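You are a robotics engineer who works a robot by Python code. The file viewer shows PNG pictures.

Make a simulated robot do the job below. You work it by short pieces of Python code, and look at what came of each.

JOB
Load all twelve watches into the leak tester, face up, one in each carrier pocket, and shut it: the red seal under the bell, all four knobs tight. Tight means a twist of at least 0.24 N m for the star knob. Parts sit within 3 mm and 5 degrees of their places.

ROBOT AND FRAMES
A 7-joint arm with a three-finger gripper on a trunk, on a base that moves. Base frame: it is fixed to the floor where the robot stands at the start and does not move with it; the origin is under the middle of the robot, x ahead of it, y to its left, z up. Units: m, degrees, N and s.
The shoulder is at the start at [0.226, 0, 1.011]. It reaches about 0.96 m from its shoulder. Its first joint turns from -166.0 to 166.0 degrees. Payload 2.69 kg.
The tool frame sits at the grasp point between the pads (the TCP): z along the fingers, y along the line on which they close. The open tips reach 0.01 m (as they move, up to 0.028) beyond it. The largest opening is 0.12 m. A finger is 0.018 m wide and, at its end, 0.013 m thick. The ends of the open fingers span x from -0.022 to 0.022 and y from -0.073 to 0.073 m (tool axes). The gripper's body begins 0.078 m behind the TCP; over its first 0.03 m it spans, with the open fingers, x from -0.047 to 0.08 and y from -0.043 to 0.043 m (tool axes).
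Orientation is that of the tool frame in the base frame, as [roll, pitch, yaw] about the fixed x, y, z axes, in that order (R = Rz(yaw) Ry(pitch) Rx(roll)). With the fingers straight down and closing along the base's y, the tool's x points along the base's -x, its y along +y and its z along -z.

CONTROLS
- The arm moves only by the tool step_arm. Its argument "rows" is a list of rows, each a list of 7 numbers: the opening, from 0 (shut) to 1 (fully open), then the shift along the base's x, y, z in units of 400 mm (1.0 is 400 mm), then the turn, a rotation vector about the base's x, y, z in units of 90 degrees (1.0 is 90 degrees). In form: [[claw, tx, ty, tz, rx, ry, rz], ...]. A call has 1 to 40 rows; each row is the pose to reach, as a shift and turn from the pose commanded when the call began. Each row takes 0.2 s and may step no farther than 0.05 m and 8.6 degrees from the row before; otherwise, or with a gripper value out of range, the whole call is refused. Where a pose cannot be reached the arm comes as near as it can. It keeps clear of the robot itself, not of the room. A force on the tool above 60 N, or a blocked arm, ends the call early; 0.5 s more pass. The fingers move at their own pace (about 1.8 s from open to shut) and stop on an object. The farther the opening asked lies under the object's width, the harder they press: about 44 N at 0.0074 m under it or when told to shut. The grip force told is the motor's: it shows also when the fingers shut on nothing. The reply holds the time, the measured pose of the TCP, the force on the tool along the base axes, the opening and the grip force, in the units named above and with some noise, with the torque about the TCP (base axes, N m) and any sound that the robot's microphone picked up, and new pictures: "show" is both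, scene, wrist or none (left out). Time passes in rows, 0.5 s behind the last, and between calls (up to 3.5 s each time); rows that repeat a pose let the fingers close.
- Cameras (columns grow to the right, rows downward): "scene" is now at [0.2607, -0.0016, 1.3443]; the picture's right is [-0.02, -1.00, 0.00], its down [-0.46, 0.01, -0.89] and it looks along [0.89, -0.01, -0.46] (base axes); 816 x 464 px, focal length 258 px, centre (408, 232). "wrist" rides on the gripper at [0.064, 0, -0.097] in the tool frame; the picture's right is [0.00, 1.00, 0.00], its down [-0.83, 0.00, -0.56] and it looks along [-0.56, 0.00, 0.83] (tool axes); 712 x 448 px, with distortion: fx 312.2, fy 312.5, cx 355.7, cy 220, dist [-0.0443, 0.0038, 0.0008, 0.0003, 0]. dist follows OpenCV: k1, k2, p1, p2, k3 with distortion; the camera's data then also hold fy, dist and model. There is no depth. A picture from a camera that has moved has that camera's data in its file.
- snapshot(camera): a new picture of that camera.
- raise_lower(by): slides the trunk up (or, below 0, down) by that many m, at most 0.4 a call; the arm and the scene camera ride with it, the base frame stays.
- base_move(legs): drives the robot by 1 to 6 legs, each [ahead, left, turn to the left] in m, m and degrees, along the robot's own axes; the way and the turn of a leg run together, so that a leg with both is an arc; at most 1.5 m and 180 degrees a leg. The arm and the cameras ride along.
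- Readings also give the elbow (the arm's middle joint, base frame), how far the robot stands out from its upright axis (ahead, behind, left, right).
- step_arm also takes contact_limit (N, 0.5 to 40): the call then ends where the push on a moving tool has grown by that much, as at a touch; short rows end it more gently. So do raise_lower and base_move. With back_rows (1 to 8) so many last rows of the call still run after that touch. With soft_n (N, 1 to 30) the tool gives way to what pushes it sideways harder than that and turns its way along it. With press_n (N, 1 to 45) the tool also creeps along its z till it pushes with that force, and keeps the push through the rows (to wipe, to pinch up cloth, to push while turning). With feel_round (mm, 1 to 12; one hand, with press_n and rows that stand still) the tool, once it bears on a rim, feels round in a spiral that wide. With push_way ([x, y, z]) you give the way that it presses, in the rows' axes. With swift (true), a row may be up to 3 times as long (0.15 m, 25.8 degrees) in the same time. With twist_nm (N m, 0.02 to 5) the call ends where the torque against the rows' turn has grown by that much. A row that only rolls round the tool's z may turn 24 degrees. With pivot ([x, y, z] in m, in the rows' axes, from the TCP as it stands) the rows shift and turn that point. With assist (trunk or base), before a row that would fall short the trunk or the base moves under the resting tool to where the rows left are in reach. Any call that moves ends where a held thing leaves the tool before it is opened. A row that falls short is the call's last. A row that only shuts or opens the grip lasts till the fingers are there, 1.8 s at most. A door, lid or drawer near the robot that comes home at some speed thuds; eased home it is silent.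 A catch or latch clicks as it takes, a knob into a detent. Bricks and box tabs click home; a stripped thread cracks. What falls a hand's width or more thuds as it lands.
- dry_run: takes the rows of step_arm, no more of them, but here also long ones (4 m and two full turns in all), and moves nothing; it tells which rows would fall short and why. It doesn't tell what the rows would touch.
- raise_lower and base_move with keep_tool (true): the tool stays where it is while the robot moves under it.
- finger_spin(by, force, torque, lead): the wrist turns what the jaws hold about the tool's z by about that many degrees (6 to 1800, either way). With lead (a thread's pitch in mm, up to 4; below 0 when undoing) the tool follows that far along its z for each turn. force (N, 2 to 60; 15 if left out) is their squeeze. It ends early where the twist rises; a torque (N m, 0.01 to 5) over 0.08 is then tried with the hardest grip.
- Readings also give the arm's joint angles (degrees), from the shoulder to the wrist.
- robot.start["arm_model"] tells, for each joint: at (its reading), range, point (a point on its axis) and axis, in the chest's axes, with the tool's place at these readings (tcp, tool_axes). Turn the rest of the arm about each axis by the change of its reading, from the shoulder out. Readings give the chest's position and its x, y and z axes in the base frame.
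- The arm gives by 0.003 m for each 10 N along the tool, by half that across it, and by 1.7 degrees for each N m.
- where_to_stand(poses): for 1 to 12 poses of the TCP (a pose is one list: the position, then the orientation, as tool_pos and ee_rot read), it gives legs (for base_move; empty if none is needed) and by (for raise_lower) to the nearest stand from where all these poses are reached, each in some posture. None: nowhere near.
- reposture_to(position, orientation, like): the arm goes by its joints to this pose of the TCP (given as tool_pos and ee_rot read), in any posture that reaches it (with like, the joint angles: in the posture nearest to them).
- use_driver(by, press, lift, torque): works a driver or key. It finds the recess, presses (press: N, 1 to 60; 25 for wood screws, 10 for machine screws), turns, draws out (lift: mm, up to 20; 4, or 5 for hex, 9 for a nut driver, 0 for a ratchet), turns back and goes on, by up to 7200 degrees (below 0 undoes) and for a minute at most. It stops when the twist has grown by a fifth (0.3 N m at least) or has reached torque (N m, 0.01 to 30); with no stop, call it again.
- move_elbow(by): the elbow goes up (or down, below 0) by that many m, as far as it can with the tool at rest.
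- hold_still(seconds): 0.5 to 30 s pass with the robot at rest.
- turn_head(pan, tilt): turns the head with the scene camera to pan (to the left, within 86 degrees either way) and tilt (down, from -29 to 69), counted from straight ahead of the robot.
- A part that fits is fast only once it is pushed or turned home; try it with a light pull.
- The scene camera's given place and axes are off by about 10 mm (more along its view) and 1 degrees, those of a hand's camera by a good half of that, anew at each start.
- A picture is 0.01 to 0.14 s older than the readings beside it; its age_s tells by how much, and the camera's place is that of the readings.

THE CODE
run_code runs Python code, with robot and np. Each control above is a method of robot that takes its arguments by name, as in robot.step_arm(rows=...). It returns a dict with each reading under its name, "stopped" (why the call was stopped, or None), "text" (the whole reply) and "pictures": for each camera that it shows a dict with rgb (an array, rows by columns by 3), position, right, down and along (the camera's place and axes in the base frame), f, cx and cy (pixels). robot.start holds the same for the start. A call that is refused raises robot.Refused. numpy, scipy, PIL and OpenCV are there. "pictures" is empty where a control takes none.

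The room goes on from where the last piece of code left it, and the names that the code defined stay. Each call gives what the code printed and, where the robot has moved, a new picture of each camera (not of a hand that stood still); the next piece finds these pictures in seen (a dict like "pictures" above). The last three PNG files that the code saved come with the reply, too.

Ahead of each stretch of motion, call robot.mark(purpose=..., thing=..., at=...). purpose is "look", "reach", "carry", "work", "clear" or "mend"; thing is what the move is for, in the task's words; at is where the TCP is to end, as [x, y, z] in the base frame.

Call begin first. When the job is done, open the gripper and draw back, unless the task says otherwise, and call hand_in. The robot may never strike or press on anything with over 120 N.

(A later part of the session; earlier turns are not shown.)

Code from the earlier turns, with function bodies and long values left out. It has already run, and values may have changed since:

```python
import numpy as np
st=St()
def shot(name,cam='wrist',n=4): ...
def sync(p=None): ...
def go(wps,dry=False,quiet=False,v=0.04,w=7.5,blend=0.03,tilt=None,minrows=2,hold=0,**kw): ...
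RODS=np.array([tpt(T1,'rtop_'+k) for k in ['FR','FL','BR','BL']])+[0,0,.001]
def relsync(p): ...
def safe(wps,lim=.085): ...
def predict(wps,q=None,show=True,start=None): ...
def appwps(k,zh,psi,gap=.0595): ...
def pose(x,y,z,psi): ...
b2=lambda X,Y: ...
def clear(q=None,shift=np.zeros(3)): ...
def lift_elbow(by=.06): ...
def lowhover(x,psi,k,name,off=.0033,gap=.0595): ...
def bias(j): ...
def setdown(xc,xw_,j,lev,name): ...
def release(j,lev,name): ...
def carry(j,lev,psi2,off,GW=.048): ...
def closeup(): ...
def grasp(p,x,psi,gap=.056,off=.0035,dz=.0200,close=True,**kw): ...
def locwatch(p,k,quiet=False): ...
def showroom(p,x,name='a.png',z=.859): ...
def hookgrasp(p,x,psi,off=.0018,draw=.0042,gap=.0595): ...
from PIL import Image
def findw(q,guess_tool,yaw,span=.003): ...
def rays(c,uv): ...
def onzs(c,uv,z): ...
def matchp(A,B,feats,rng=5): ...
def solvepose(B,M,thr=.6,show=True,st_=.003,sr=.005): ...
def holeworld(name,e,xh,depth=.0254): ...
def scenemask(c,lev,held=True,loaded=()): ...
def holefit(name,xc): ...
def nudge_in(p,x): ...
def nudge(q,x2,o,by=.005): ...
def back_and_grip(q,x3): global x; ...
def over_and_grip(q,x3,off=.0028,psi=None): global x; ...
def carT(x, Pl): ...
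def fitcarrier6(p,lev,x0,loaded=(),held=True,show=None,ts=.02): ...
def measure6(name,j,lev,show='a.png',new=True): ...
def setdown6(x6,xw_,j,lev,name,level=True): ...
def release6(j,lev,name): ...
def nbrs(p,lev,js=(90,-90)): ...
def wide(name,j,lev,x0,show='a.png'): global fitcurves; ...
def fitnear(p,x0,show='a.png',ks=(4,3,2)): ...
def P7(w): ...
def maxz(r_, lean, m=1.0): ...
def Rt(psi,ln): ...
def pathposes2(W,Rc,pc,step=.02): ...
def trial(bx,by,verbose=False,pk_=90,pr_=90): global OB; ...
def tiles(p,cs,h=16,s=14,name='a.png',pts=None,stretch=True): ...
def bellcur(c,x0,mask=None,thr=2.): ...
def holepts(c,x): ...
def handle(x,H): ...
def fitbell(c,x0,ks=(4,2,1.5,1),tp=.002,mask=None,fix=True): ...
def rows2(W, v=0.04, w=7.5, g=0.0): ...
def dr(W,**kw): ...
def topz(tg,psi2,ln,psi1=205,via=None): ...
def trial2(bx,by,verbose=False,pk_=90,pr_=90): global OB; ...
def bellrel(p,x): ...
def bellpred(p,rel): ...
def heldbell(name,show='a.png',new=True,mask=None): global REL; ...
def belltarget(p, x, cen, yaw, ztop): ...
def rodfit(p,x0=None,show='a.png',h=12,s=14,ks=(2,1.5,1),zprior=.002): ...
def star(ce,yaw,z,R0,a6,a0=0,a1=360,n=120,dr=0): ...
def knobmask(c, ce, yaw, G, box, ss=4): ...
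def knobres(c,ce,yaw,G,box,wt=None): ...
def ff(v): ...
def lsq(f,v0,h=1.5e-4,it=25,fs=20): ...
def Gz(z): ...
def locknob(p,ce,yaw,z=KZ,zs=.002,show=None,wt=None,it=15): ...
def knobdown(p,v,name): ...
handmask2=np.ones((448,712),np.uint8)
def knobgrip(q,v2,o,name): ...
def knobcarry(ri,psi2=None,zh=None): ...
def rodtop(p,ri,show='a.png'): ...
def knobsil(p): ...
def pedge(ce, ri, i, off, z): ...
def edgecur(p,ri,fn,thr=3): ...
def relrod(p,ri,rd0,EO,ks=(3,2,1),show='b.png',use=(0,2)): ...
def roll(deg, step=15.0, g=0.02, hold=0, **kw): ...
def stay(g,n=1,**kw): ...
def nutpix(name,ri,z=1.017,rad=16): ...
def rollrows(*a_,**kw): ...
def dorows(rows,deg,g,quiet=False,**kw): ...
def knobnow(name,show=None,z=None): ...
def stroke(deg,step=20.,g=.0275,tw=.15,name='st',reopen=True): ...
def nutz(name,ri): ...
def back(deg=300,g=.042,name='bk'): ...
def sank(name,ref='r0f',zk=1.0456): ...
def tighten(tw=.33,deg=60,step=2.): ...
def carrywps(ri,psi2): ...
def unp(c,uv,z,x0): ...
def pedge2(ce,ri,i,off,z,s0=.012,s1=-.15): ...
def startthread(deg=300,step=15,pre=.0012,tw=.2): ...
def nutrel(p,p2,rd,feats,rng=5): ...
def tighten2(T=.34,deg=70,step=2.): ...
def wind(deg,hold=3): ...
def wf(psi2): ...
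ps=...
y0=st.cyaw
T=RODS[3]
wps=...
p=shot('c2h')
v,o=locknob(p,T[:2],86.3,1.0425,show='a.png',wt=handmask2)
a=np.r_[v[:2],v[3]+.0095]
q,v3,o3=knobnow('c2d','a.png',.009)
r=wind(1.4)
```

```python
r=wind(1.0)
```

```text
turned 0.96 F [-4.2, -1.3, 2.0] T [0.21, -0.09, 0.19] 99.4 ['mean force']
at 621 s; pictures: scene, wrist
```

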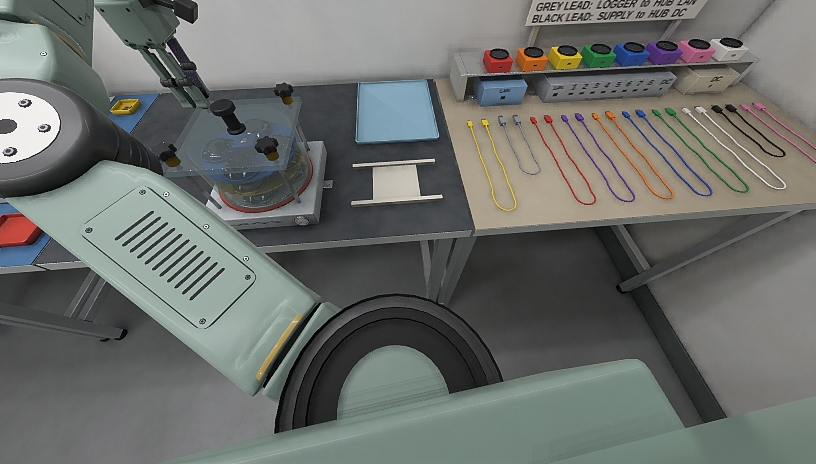

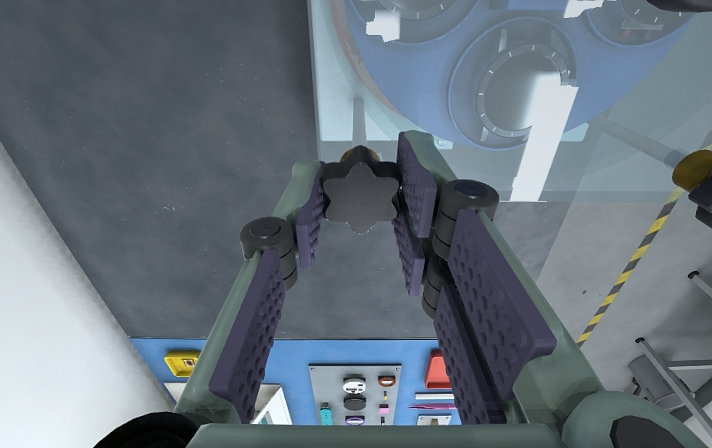

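```python
def wind(deg,hold=3):
    rows=rollrows(deg,min(1.5,deg/2),.02,ease=False);rows+= [rows[-1]]*hold
    y0=st.cyaw;r=dorows(rows,deg,.02,quiet=True);print('turned %.2f'%(y0-st.cyaw),'F',r['force'],'T',r['torque'],r['joint angles'][6],[l for l in r['text'].split('\n') if 'sound' in l or 'crack' in l]);return r
r=wind(4.0)
```

```text
turned 4.10 F [1.9, -1.6, 2.5] T [0.46, 0.53, 0.35] 103.5 []
at 622 s; pictures: scene, wrist
```

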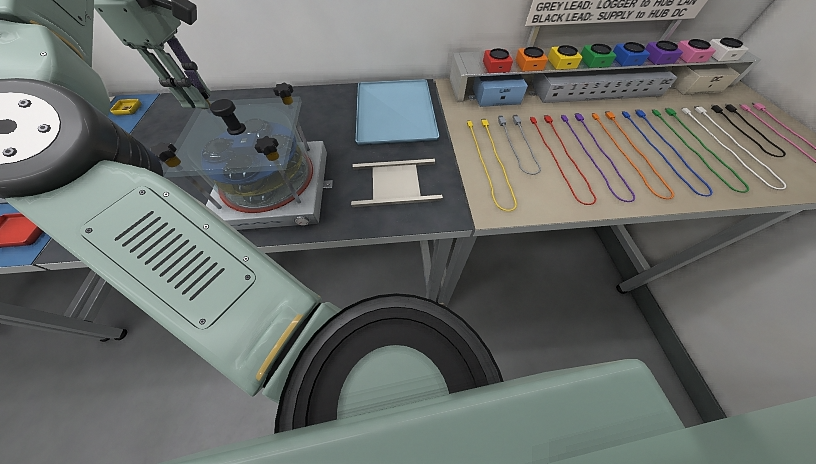

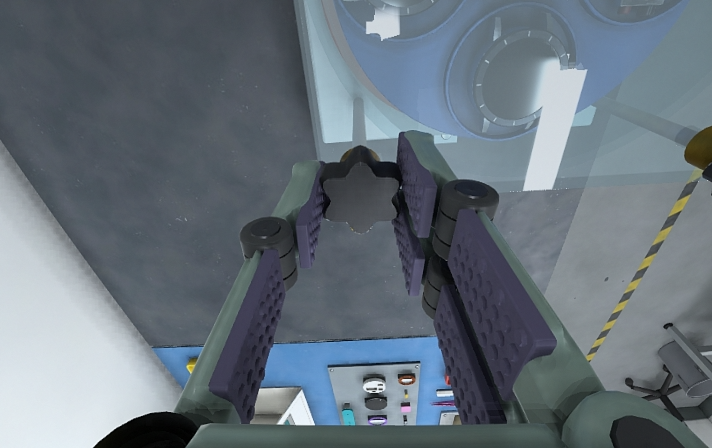

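```python
r=wind(1.5);print(st.cyaw)
```

```text
turned 1.40 F [1.4, -2.0, 1.6] T [0.27, 0.73, 0.32] 105.1 []
78.38979142177993
at 623 s; pictures: scene, wrist
```

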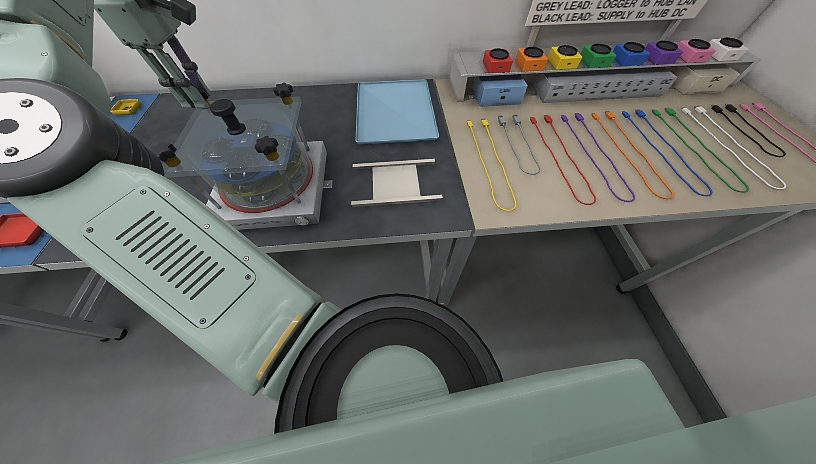

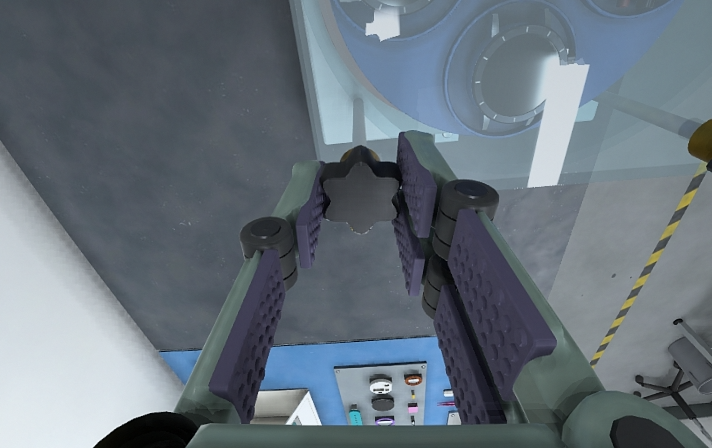

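```python
def meanT(n=6):
    L=[]
    for i in range(n):
        s=robot.snapshot(camera='wrist')
        if 'torque' not in s: print(s['text']);break
        L.append([s['clock'],*s['torque']])
    L=np.array(L);print(L);return L
L=meanT()
```

```text
taken
[]
at 623 s; pictures: none, as the robot has not moved
```

```python
r=wind(2.5);print(st.cyaw)
```

```text
turned 2.48 F [0.0, -1.9, 1.7] T [0.29, -0.08, 0.4] 107.9 []
75.90622588708274
at 624 s; pictures: scene, wrist
```

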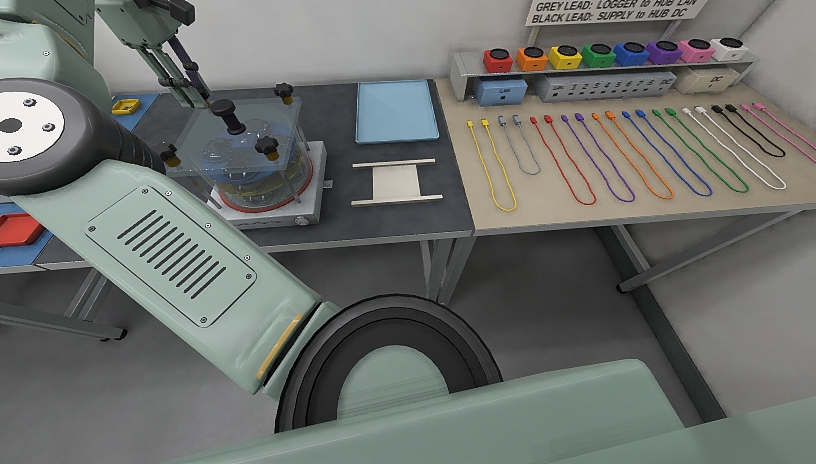

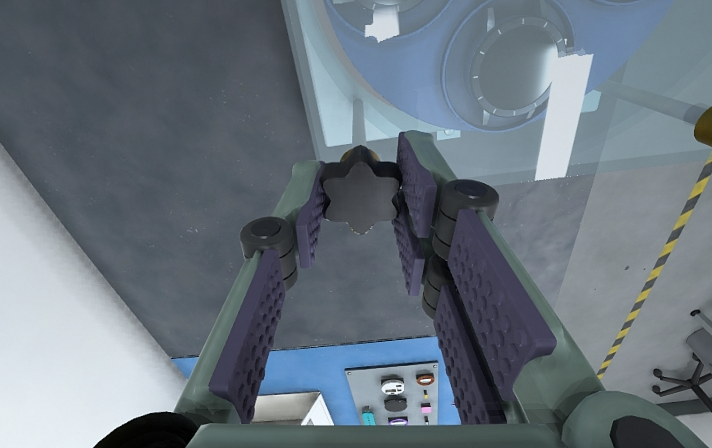

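```python
def hop(ri,psi,name,mid=(0,0)):
    a=st.cp.copy();y0=st.cyaw;T=RODS[ri]
    wps=[[a[0],a[1],a[2]+.038,y0,.042],[(a[0]+T[0])/2+mid[0],(a[1]+T[1])/2+mid[1],1.098,(y0+psi)/2,.042],[T[0],T[1],1.093,psi,.042],[T[0],T[1],1.078,psi,.042]]
    safe(wps,.08);go(wps,dry=True,blend=.012)
    robot.mark(purpose='clear',thing='star knob',at=[a[0],a[1],a[2]+.038])
    r=stay(.042);print(r['finger_gap'],r['force']);assert r['finger_gap']>.039
    robot.mark(purpose='reach',thing='star knob',at=[T[0],T[1],1.052])
    r=go(wps,blend=.012,v=.03)
    p=shot(name);v,o=locknob(p,T[:2],psi,1.0425,show='a.png',wt=handmask2);return p,v
p,v=hop(1,68.8,'c3h',(0,.004))
```

```text
predicted clearance 0.182 end q [-84. 113.  72.  84.  68. 109. 105.]
7 rows; dry: every row is in reach
0.0415 [0.4, -0.2, 0.0]
t 627.0 pos [0.6604, -0.0404, 1.0783] rot [-179.8, 0.5, -111.7] yaw 68.3 F [-1.1, -0.5, 0.7] T [-0.02, -0.02, -0.01] gap 0.0415 gf 0.0 
  q [-84.6, 111.7, 71.0, 84.4, 69.4, 109.4, 105.0] elbow [0.3237, -0.0345, 1.1803] stopped None
  extra {"joints allow a turn about the tool's z of": [60.0, -10.0]}
knob [ 0.6591 -0.0421 68.9225  1.0434] in tool [ 0.8 -0.3 34.2] yaw off 0.5
at 627 s; pictures: scene, wrist, a.png
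```

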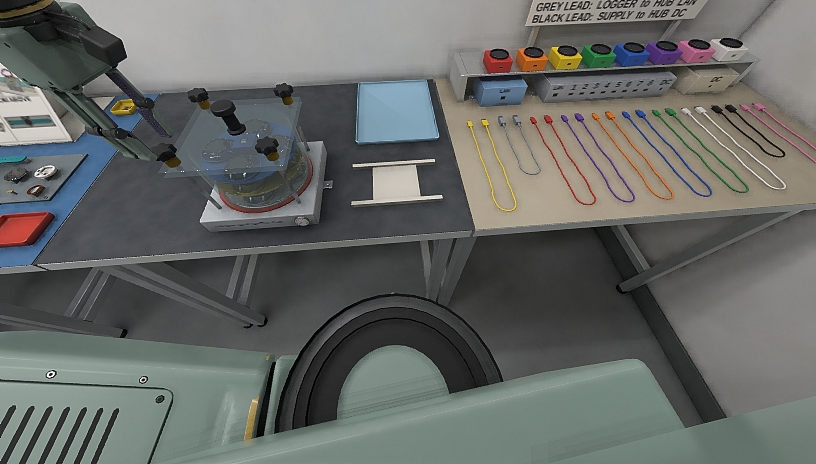

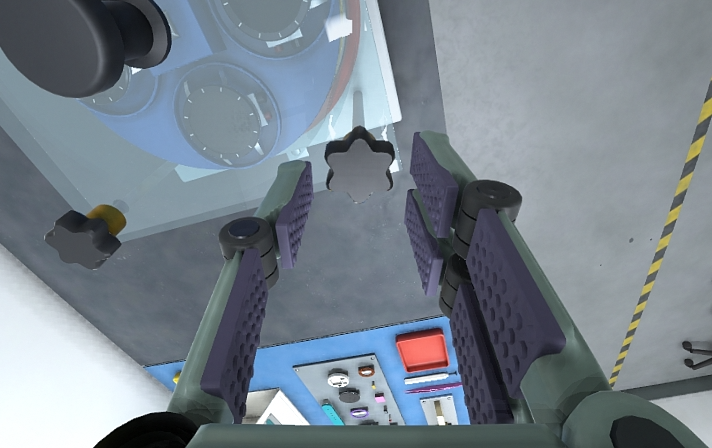

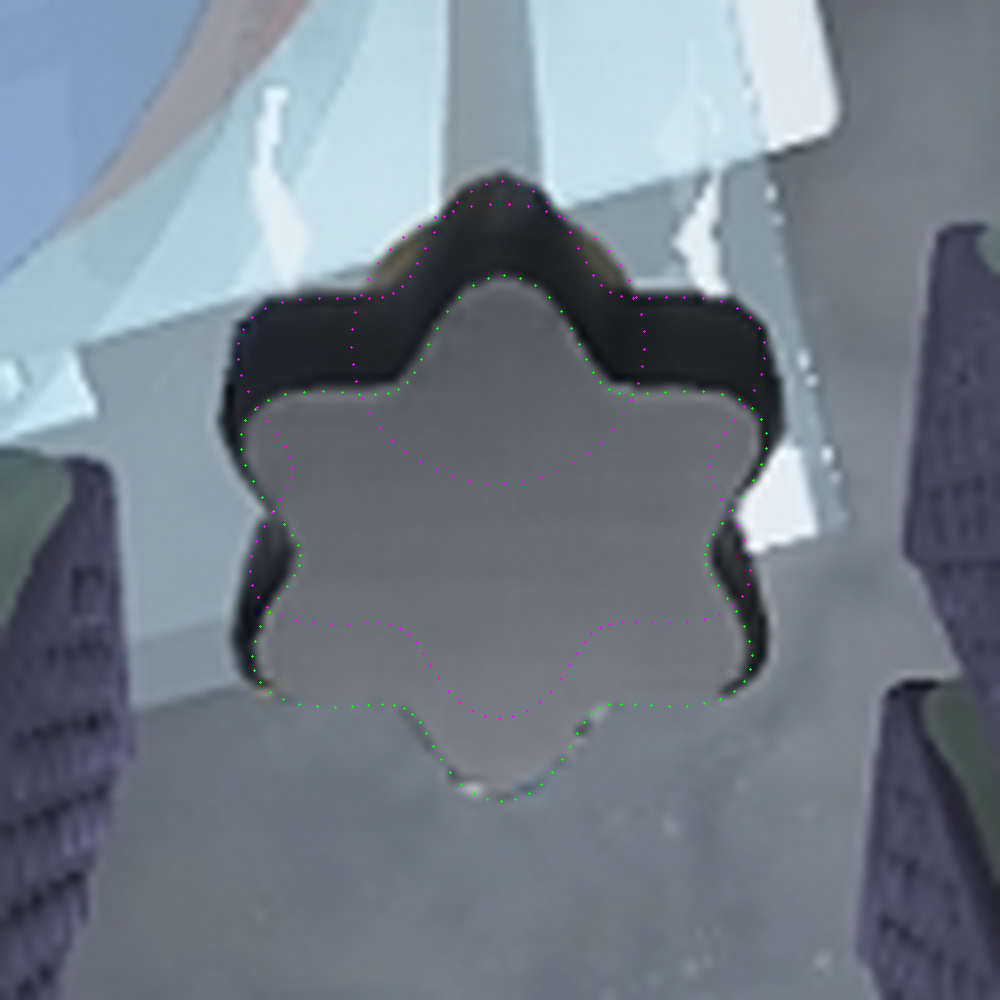

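```python
def regrip(p,v,psi,name):
    relsync(p);a=np.r_[v[:2],v[3]+.009]
    r=go([[a[0],a[1],a[2]+.016,psi,.042],[*a,psi,.042]],v=.012,blend=.003,quiet=True);print(r['force'])
    q,v3,o3=knobnow(name,None,.009);assert np.hypot(o3[0],o3[1])<.0025
    robot.mark(purpose='work',thing='star knob',at=list(a))
    r=stay(.02,2);sync();print('grip',r['finger_gap'],r['grasp_force'],r['force'],r['torque'],st.cyaw);return r
r=regrip(p,v,68.4,'c3d')
if r['finger_gap']<.0325: r=wind(3.0);print(st.cyaw)
```

```text
[0.5, -0.9, 0.6]
knob [ 0.6603 -0.041  68.7669  1.0433] in tool [ 0.6 -0.5  8.8] yaw off 0.5
grip 0.0311 44.2 [-0.1, -0.6, 0.3] [0.24, -0.29, 0.02] 68.30190974678314
turned 2.55 F [5.0, -1.0, 1.6] T [0.11, 0.53, 0.39] 106.5 []
65.75583461291373
at 630 s; pictures: scene, wrist
```

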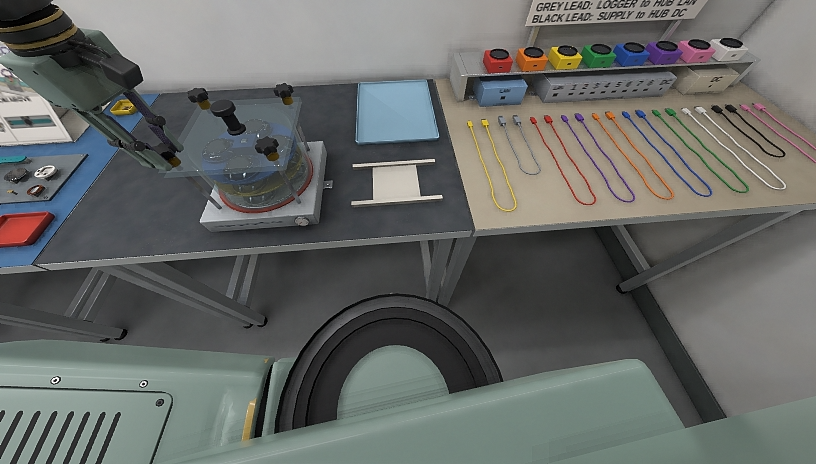

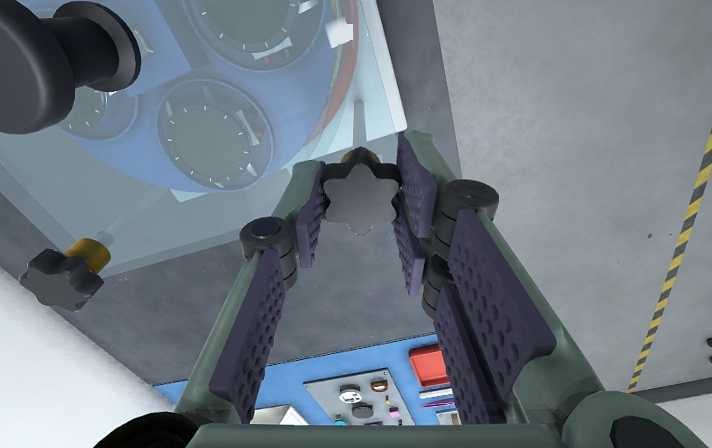

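```python
p,v=hop(0,54.4,'c1h',(-.004,0))
```

```text
predicted clearance 0.235 end q [-80. 113.  64. 104.  60. 107.  93.]
7 rows; dry: every row is in reach
0.042 [0.8, 0.1, -0.4]
t 633.5 pos [0.6448, -0.2058, 1.0787] rot [180.0, -0.1, -126.2] yaw 53.8 F [0.3, -0.1, 0.5] T [0.01, 0.01, -0.01] gap 0.042 gf 0.0 
  q [-79.9, 112.0, 63.7, 104.0, 60.9, 108.0, 92.5] elbow [0.3475, -0.044, 1.1835] stopped None
  extra {"joints allow a turn about the tool's z of": [80.0, -10.0]}
knob [ 0.6433 -0.2043 54.5587  1.0432] in tool [-0.7 -0.6 35.3] yaw off 0.8
at 634 s; pictures: scene, wrist, a.png
```

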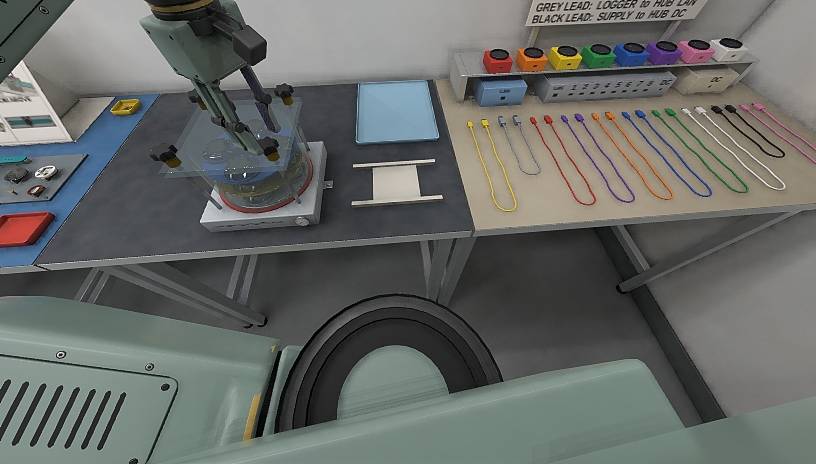

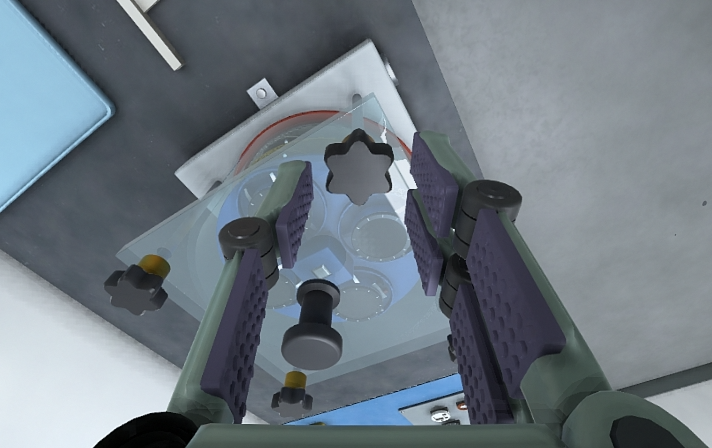

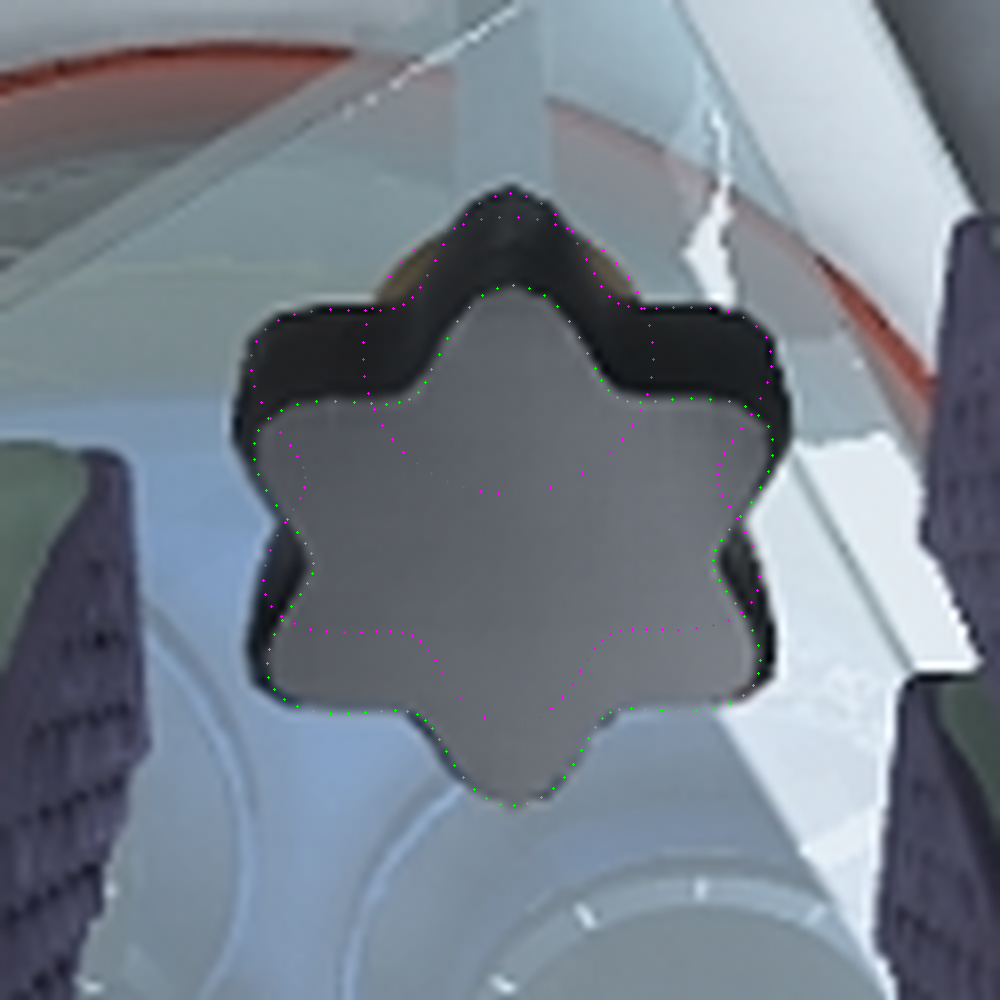

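```python
r=regrip(p,v,54.1,'c1d')
if r['finger_gap']<.0325: r=wind(2.5);print(st.cyaw)
```

```text
[0.4, 0.4, -0.5]
knob [ 0.6446 -0.2045 54.5552  1.0431] in tool [-0.4 -0.2  8.5] yaw off 0.8
grip 0.0315 44.2 [0.9, -1.7, 1.0] [0.33, -0.26, 0.05] 53.757145183267966
turned 1.04 F [0.7, -1.9, 0.4] T [0.54, 0.5, 0.79] 92.7 []
52.712764726363076
at 637 s; pictures: scene, wrist
```

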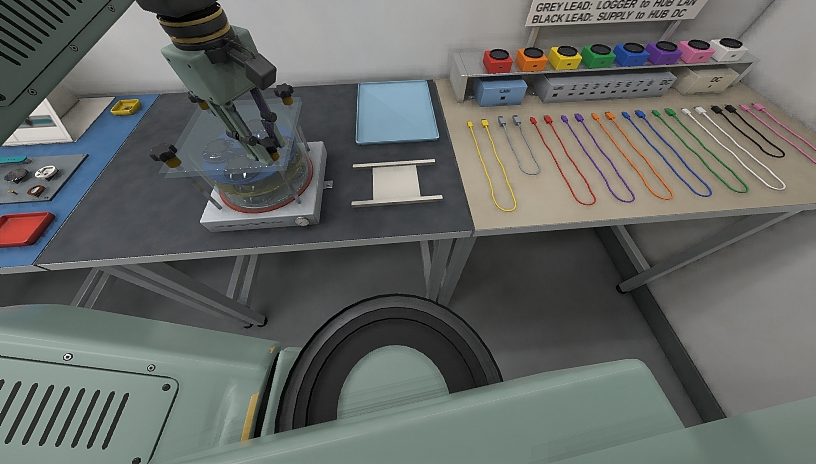

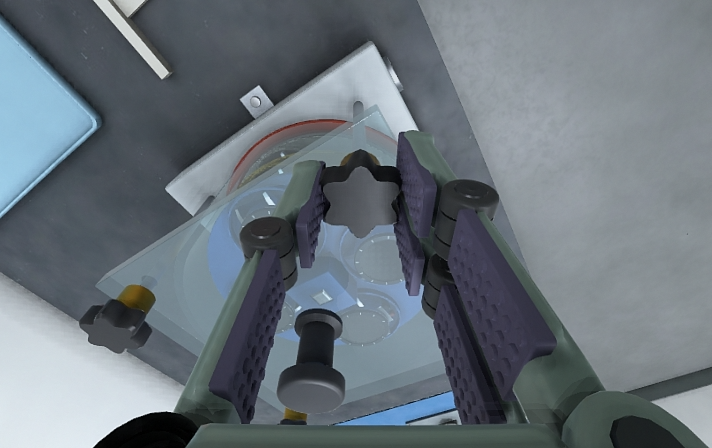

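```python
print([l for l in r['text'].split('\n') if 'sound' in l or 'crack' in l])
a=st.cp.copy();y0=st.cyaw
wps=[[a[0],a[1],a[2]+.04,y0,.042],[.60,-.17,1.125,y0-8,.08],[.53,-.10,1.135,y0-20,.12]]
safe(wps,.08);go(wps,dry=True,blend=.015)
robot.mark(purpose='clear',thing='star knob',at=wps[-1][:3])
r=stay(.042);print(r['finger_gap'],r['force'],r['text'][-200:]);assert r['finger_gap']>.039
r=go(wps,blend=.015,v=.025,hold=1)
ps=shot('fin_s','scene');pw=shot('fin_w')
Image.fromarray(ps['rgb']).crop((130,60,350,250)).resize((1320,1140),Image.BICUBIC).save('a.png')
```

```text
[]
predicted clearance 0.236 end q [-106.  119.   58.  103.   52.  110.  135.]
7 rows; dry: would fall short: row 4, 5, 6, 7 (row 4: the arm would meet the robot's body; short by 0.008 m and 1.0 degrees; another posture of the arm reaches the last pose; with assist the robot looks for a place from which the rows are in reach)
0.0415 [0.0, 0.5, 0.5] 28, -0.3603, 0.6]
stands out: [0.665, 0.306, 0.397, 0.306]
chest position: [0.1596, -0.3618, 1.0369]
chest axes: [[1.0, 0.0046, 0.0], [-0.0046, 1.0, 0.0], [0.0, 0.0, 1.0]]
head pan, tilt: [-9.9, 57.9]
11 rows; dry: would fall short: row 6, 7, 8, 9, 10, 11 (row 6: the arm would meet the robot's body; short by 0.013 m and 2.0 degrees; another posture of the arm reaches the last pose; with assist the robot looks for a place from which the rows are in reach)
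Traceback (most recent call last):
  File "code256", line 7, in <module>
    r=go(wps,blend=.015,v=.025,hold=1)
  File "code26", line 34, in go
    if not dry: raise RuntimeError('not in reach')
                ^^^^^^^^^^^^^^^^^^^^^^^^^^^^^^^^^^
RuntimeError: not in reach
at 638 s; pictures: scene, wrist
```

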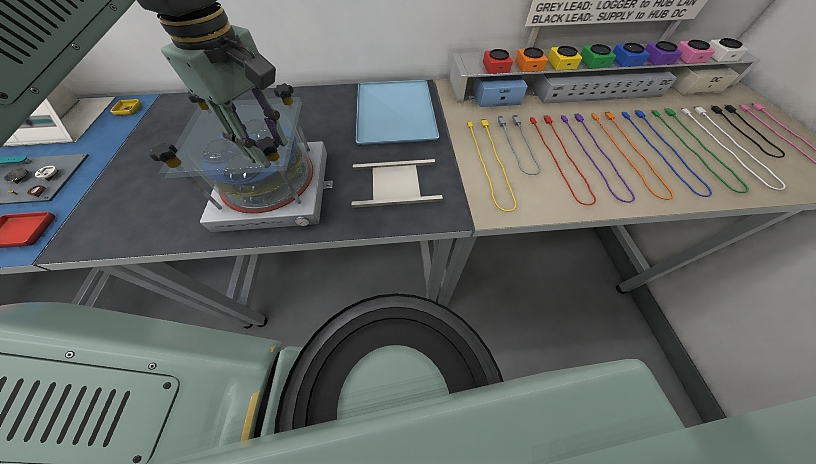

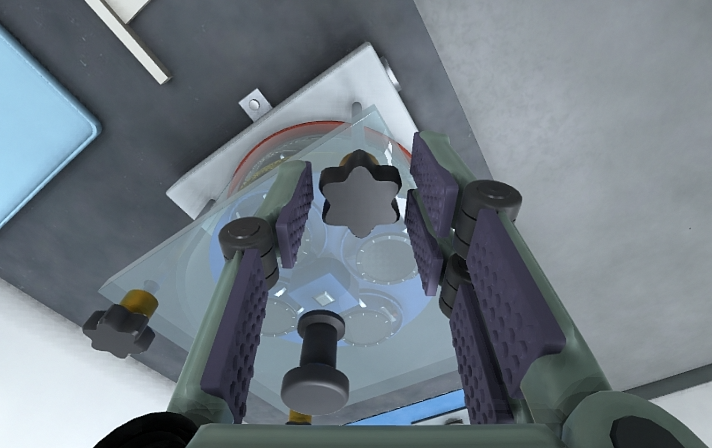

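```python
a=st.cp.copy();y0=st.cyaw
for e_,ps_ in [((.55,-.12,1.125),95),((.55,-.12,1.125),75),((.54,-.2,1.12),95),((.58,-.34,1.12),100)]:
    wps=[[a[0],a[1],a[2]+.04,y0,.042],[a[0]*.6+e_[0]*.4,a[1]*.6+e_[1]*.4,1.115,y0*.5+ps_*.5,.075],[*e_,ps_,.12]]
    res=predict(wps,show=False);print(e_,ps_,res[-1][0].round(0),np.min([c for _,c in res]));go(wps,dry=True,blend=.015,v=.025)
```

```text
(0.55, -0.12, 1.125) 95 [-102.  118.   58.  104.   53.  110.   68.] 0.235
9 rows; dry: would fall short: row 8, 9 (row 8: the arm would meet the robot's body; short by 0.006 m and 2.0 degrees; another posture of the arm reaches the last pose; with assist the robot looks for a place from which the rows are in reach)
(0.55, -0.12, 1.125) 75 [-102.  118.   58.  104.   53.  110.   88.] 0.235
9 rows; dry: would fall short: row 8, 9 (row 8: the arm would meet the robot's body; short by 0.007 m and 1.0 degrees; another posture of the arm reaches the last pose; with assist the robot looks for a place from which the rows are in reach)
(0.54, -0.2, 1.12) 95 [-97. 116.  52. 113.  49. 109.  53.] 0.235
9 rows; dry: every row is in reach
(0.58, -0.34, 1.12) 100 [-72. 116.  52. 114.  48. 109.  22.] 0.235
10 rows; dry: every row is in reach
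at 638 s; pictures: scene, wrist
```

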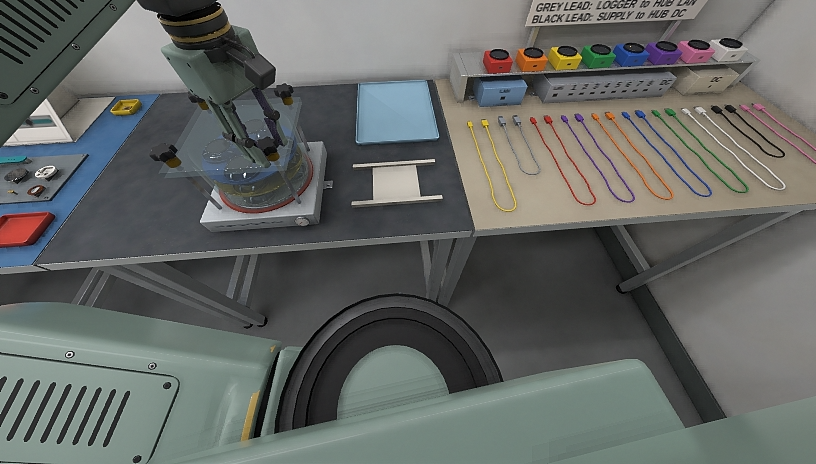

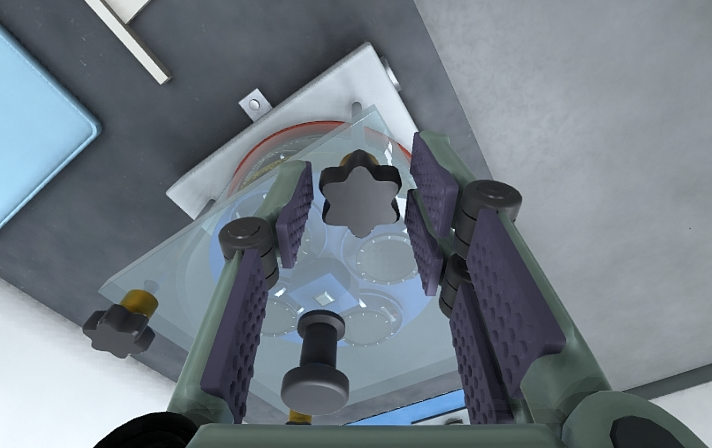

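```python
e_=(.58,-.34,1.12);ps_=65
wps=[[a[0],a[1],a[2]+.04,y0,.042],[a[0]*.6+e_[0]*.4,a[1]*.6+e_[1]*.4,1.115,y0*.5+ps_*.5,.075],[*e_,ps_,.12]]
safe(wps,.08)
robot.mark(purpose='clear',thing='leak tester',at=list(e_))
r=go(wps,blend=.015,v=.025,hold=1)
ps=shot('fin_s','scene');pw=shot('fin_w')
Image.fromarray(ps['rgb']).crop((130,60,350,250)).resize((1320,1140),Image.BICUBIC).save('a.png')
Image.fromarray(pw['rgb']).crop((200,150,520,448)).resize((1280,1192),Image.BICUBIC).save('b.png')
```

```text
predicted clearance 0.235 end q [-72. 116.  52. 114.  48. 109.  57.]
t 640.1 pos [0.5806, -0.3388, 1.1192] rot [179.6, 0.4, -116.5] yaw 63.5 F [-0.6, 0.1, -0.3] T [0.04, 0.03, -0.02] gap 0.1197 gf 0.1 
  q [-73.3, 118.3, 52.9, 113.6, 47.4, 107.8, 60.0] elbow [0.3742, -0.0752, 1.2234] stopped None
  extra {"joints allow a turn about the tool's z of": [120.0, 0.0]}
at 640 s; pictures: scene, wrist, a.png, b.png
```

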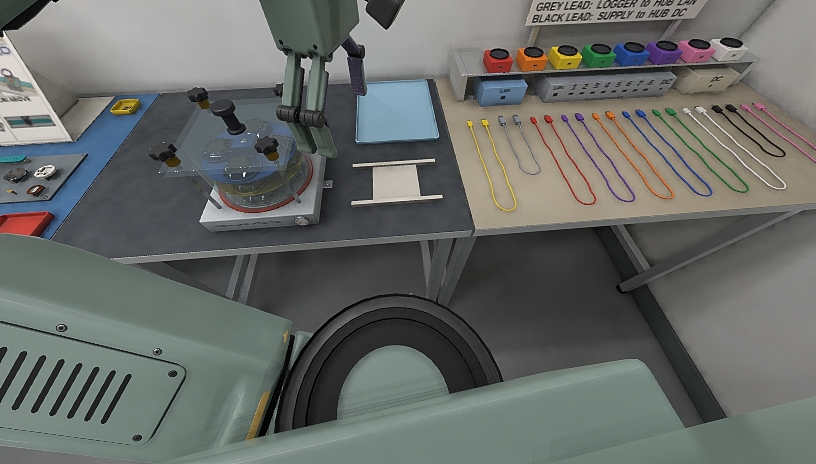

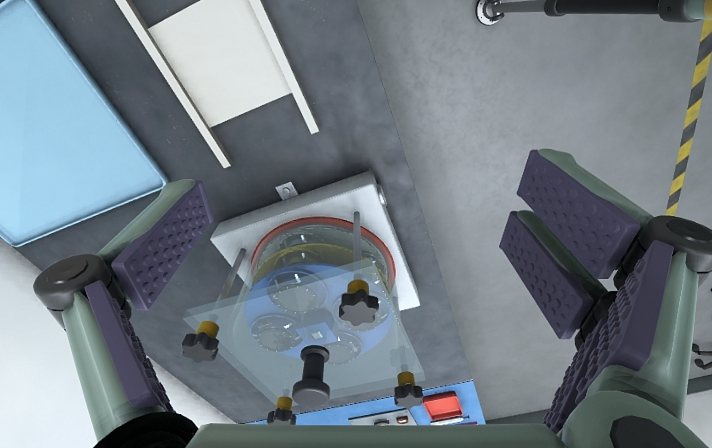

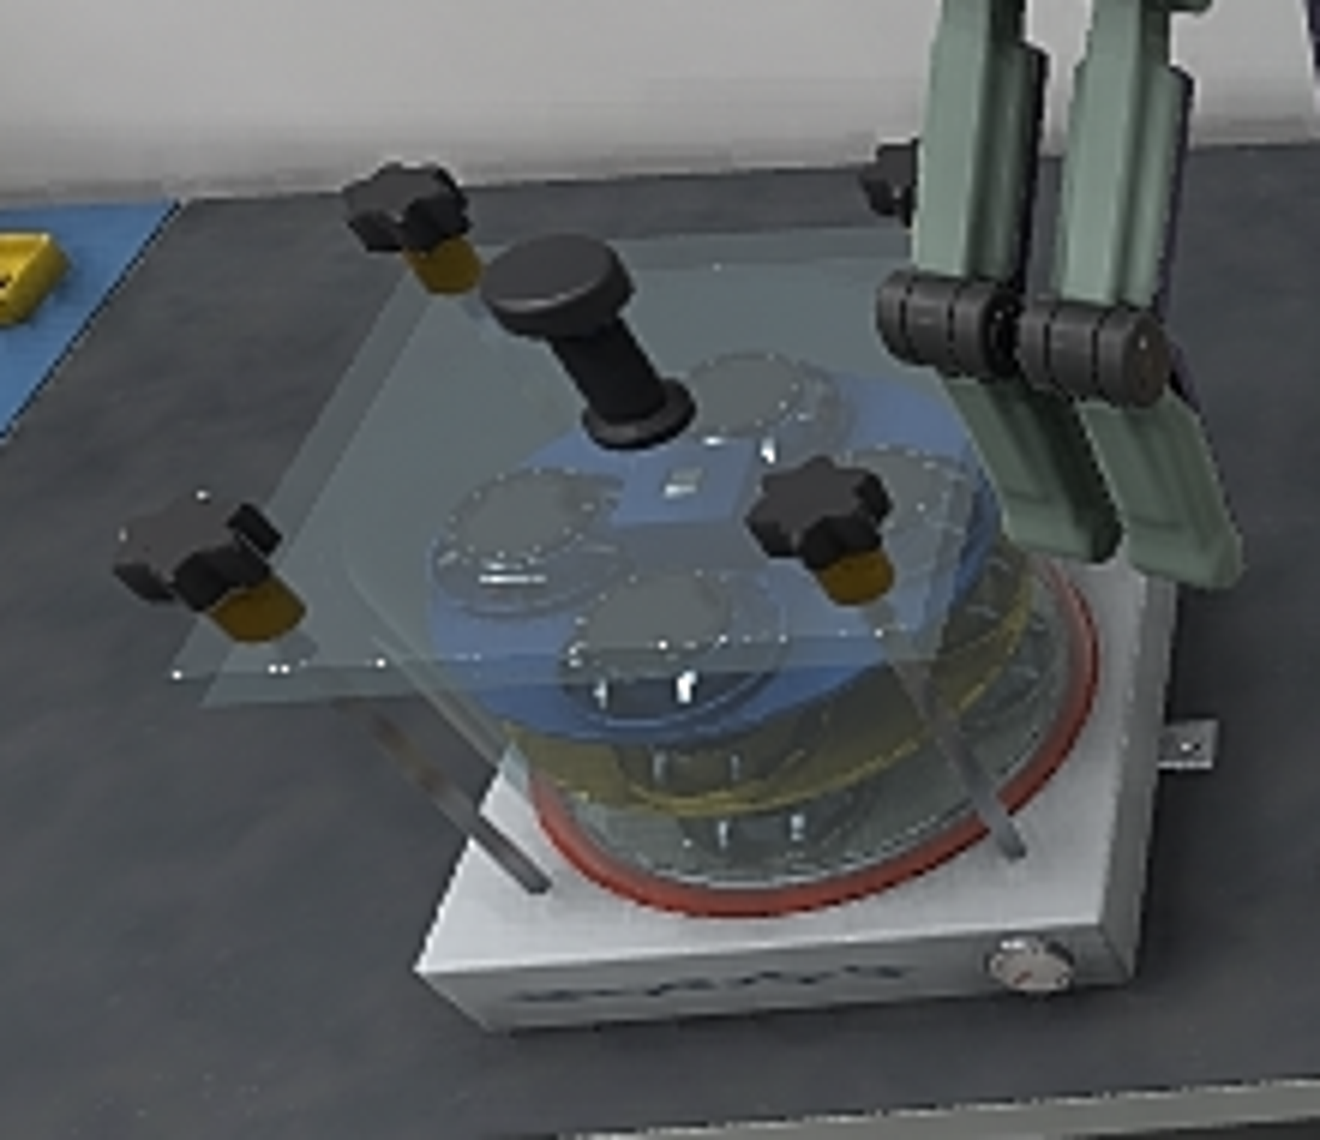

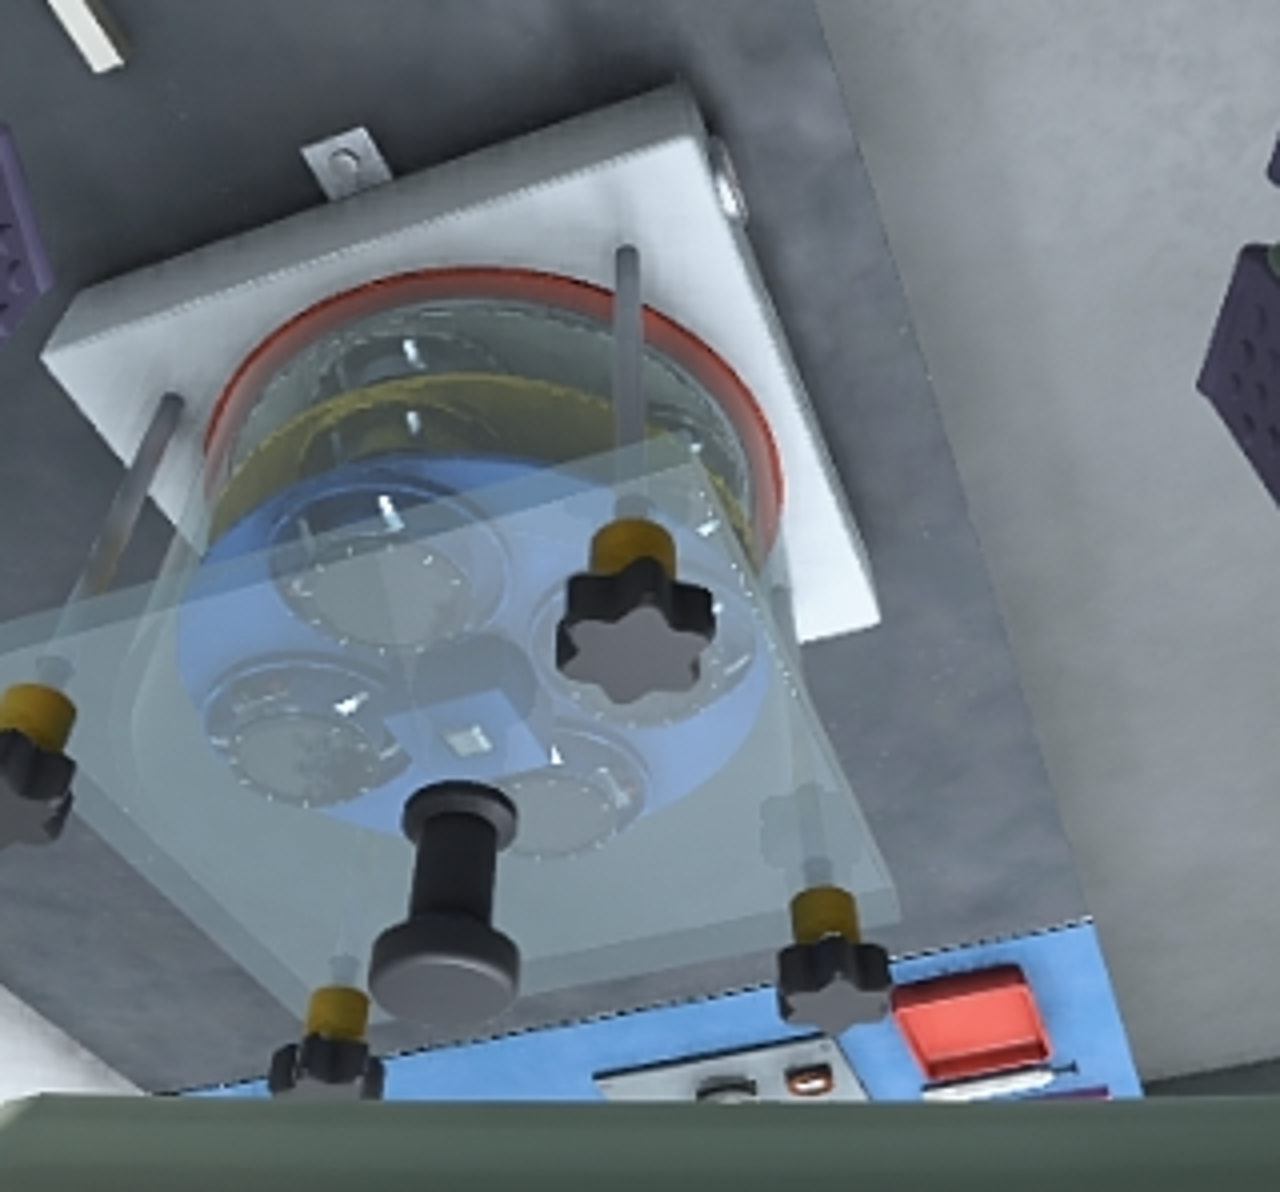

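Request:
hand_in()

```text
Handed in.
```

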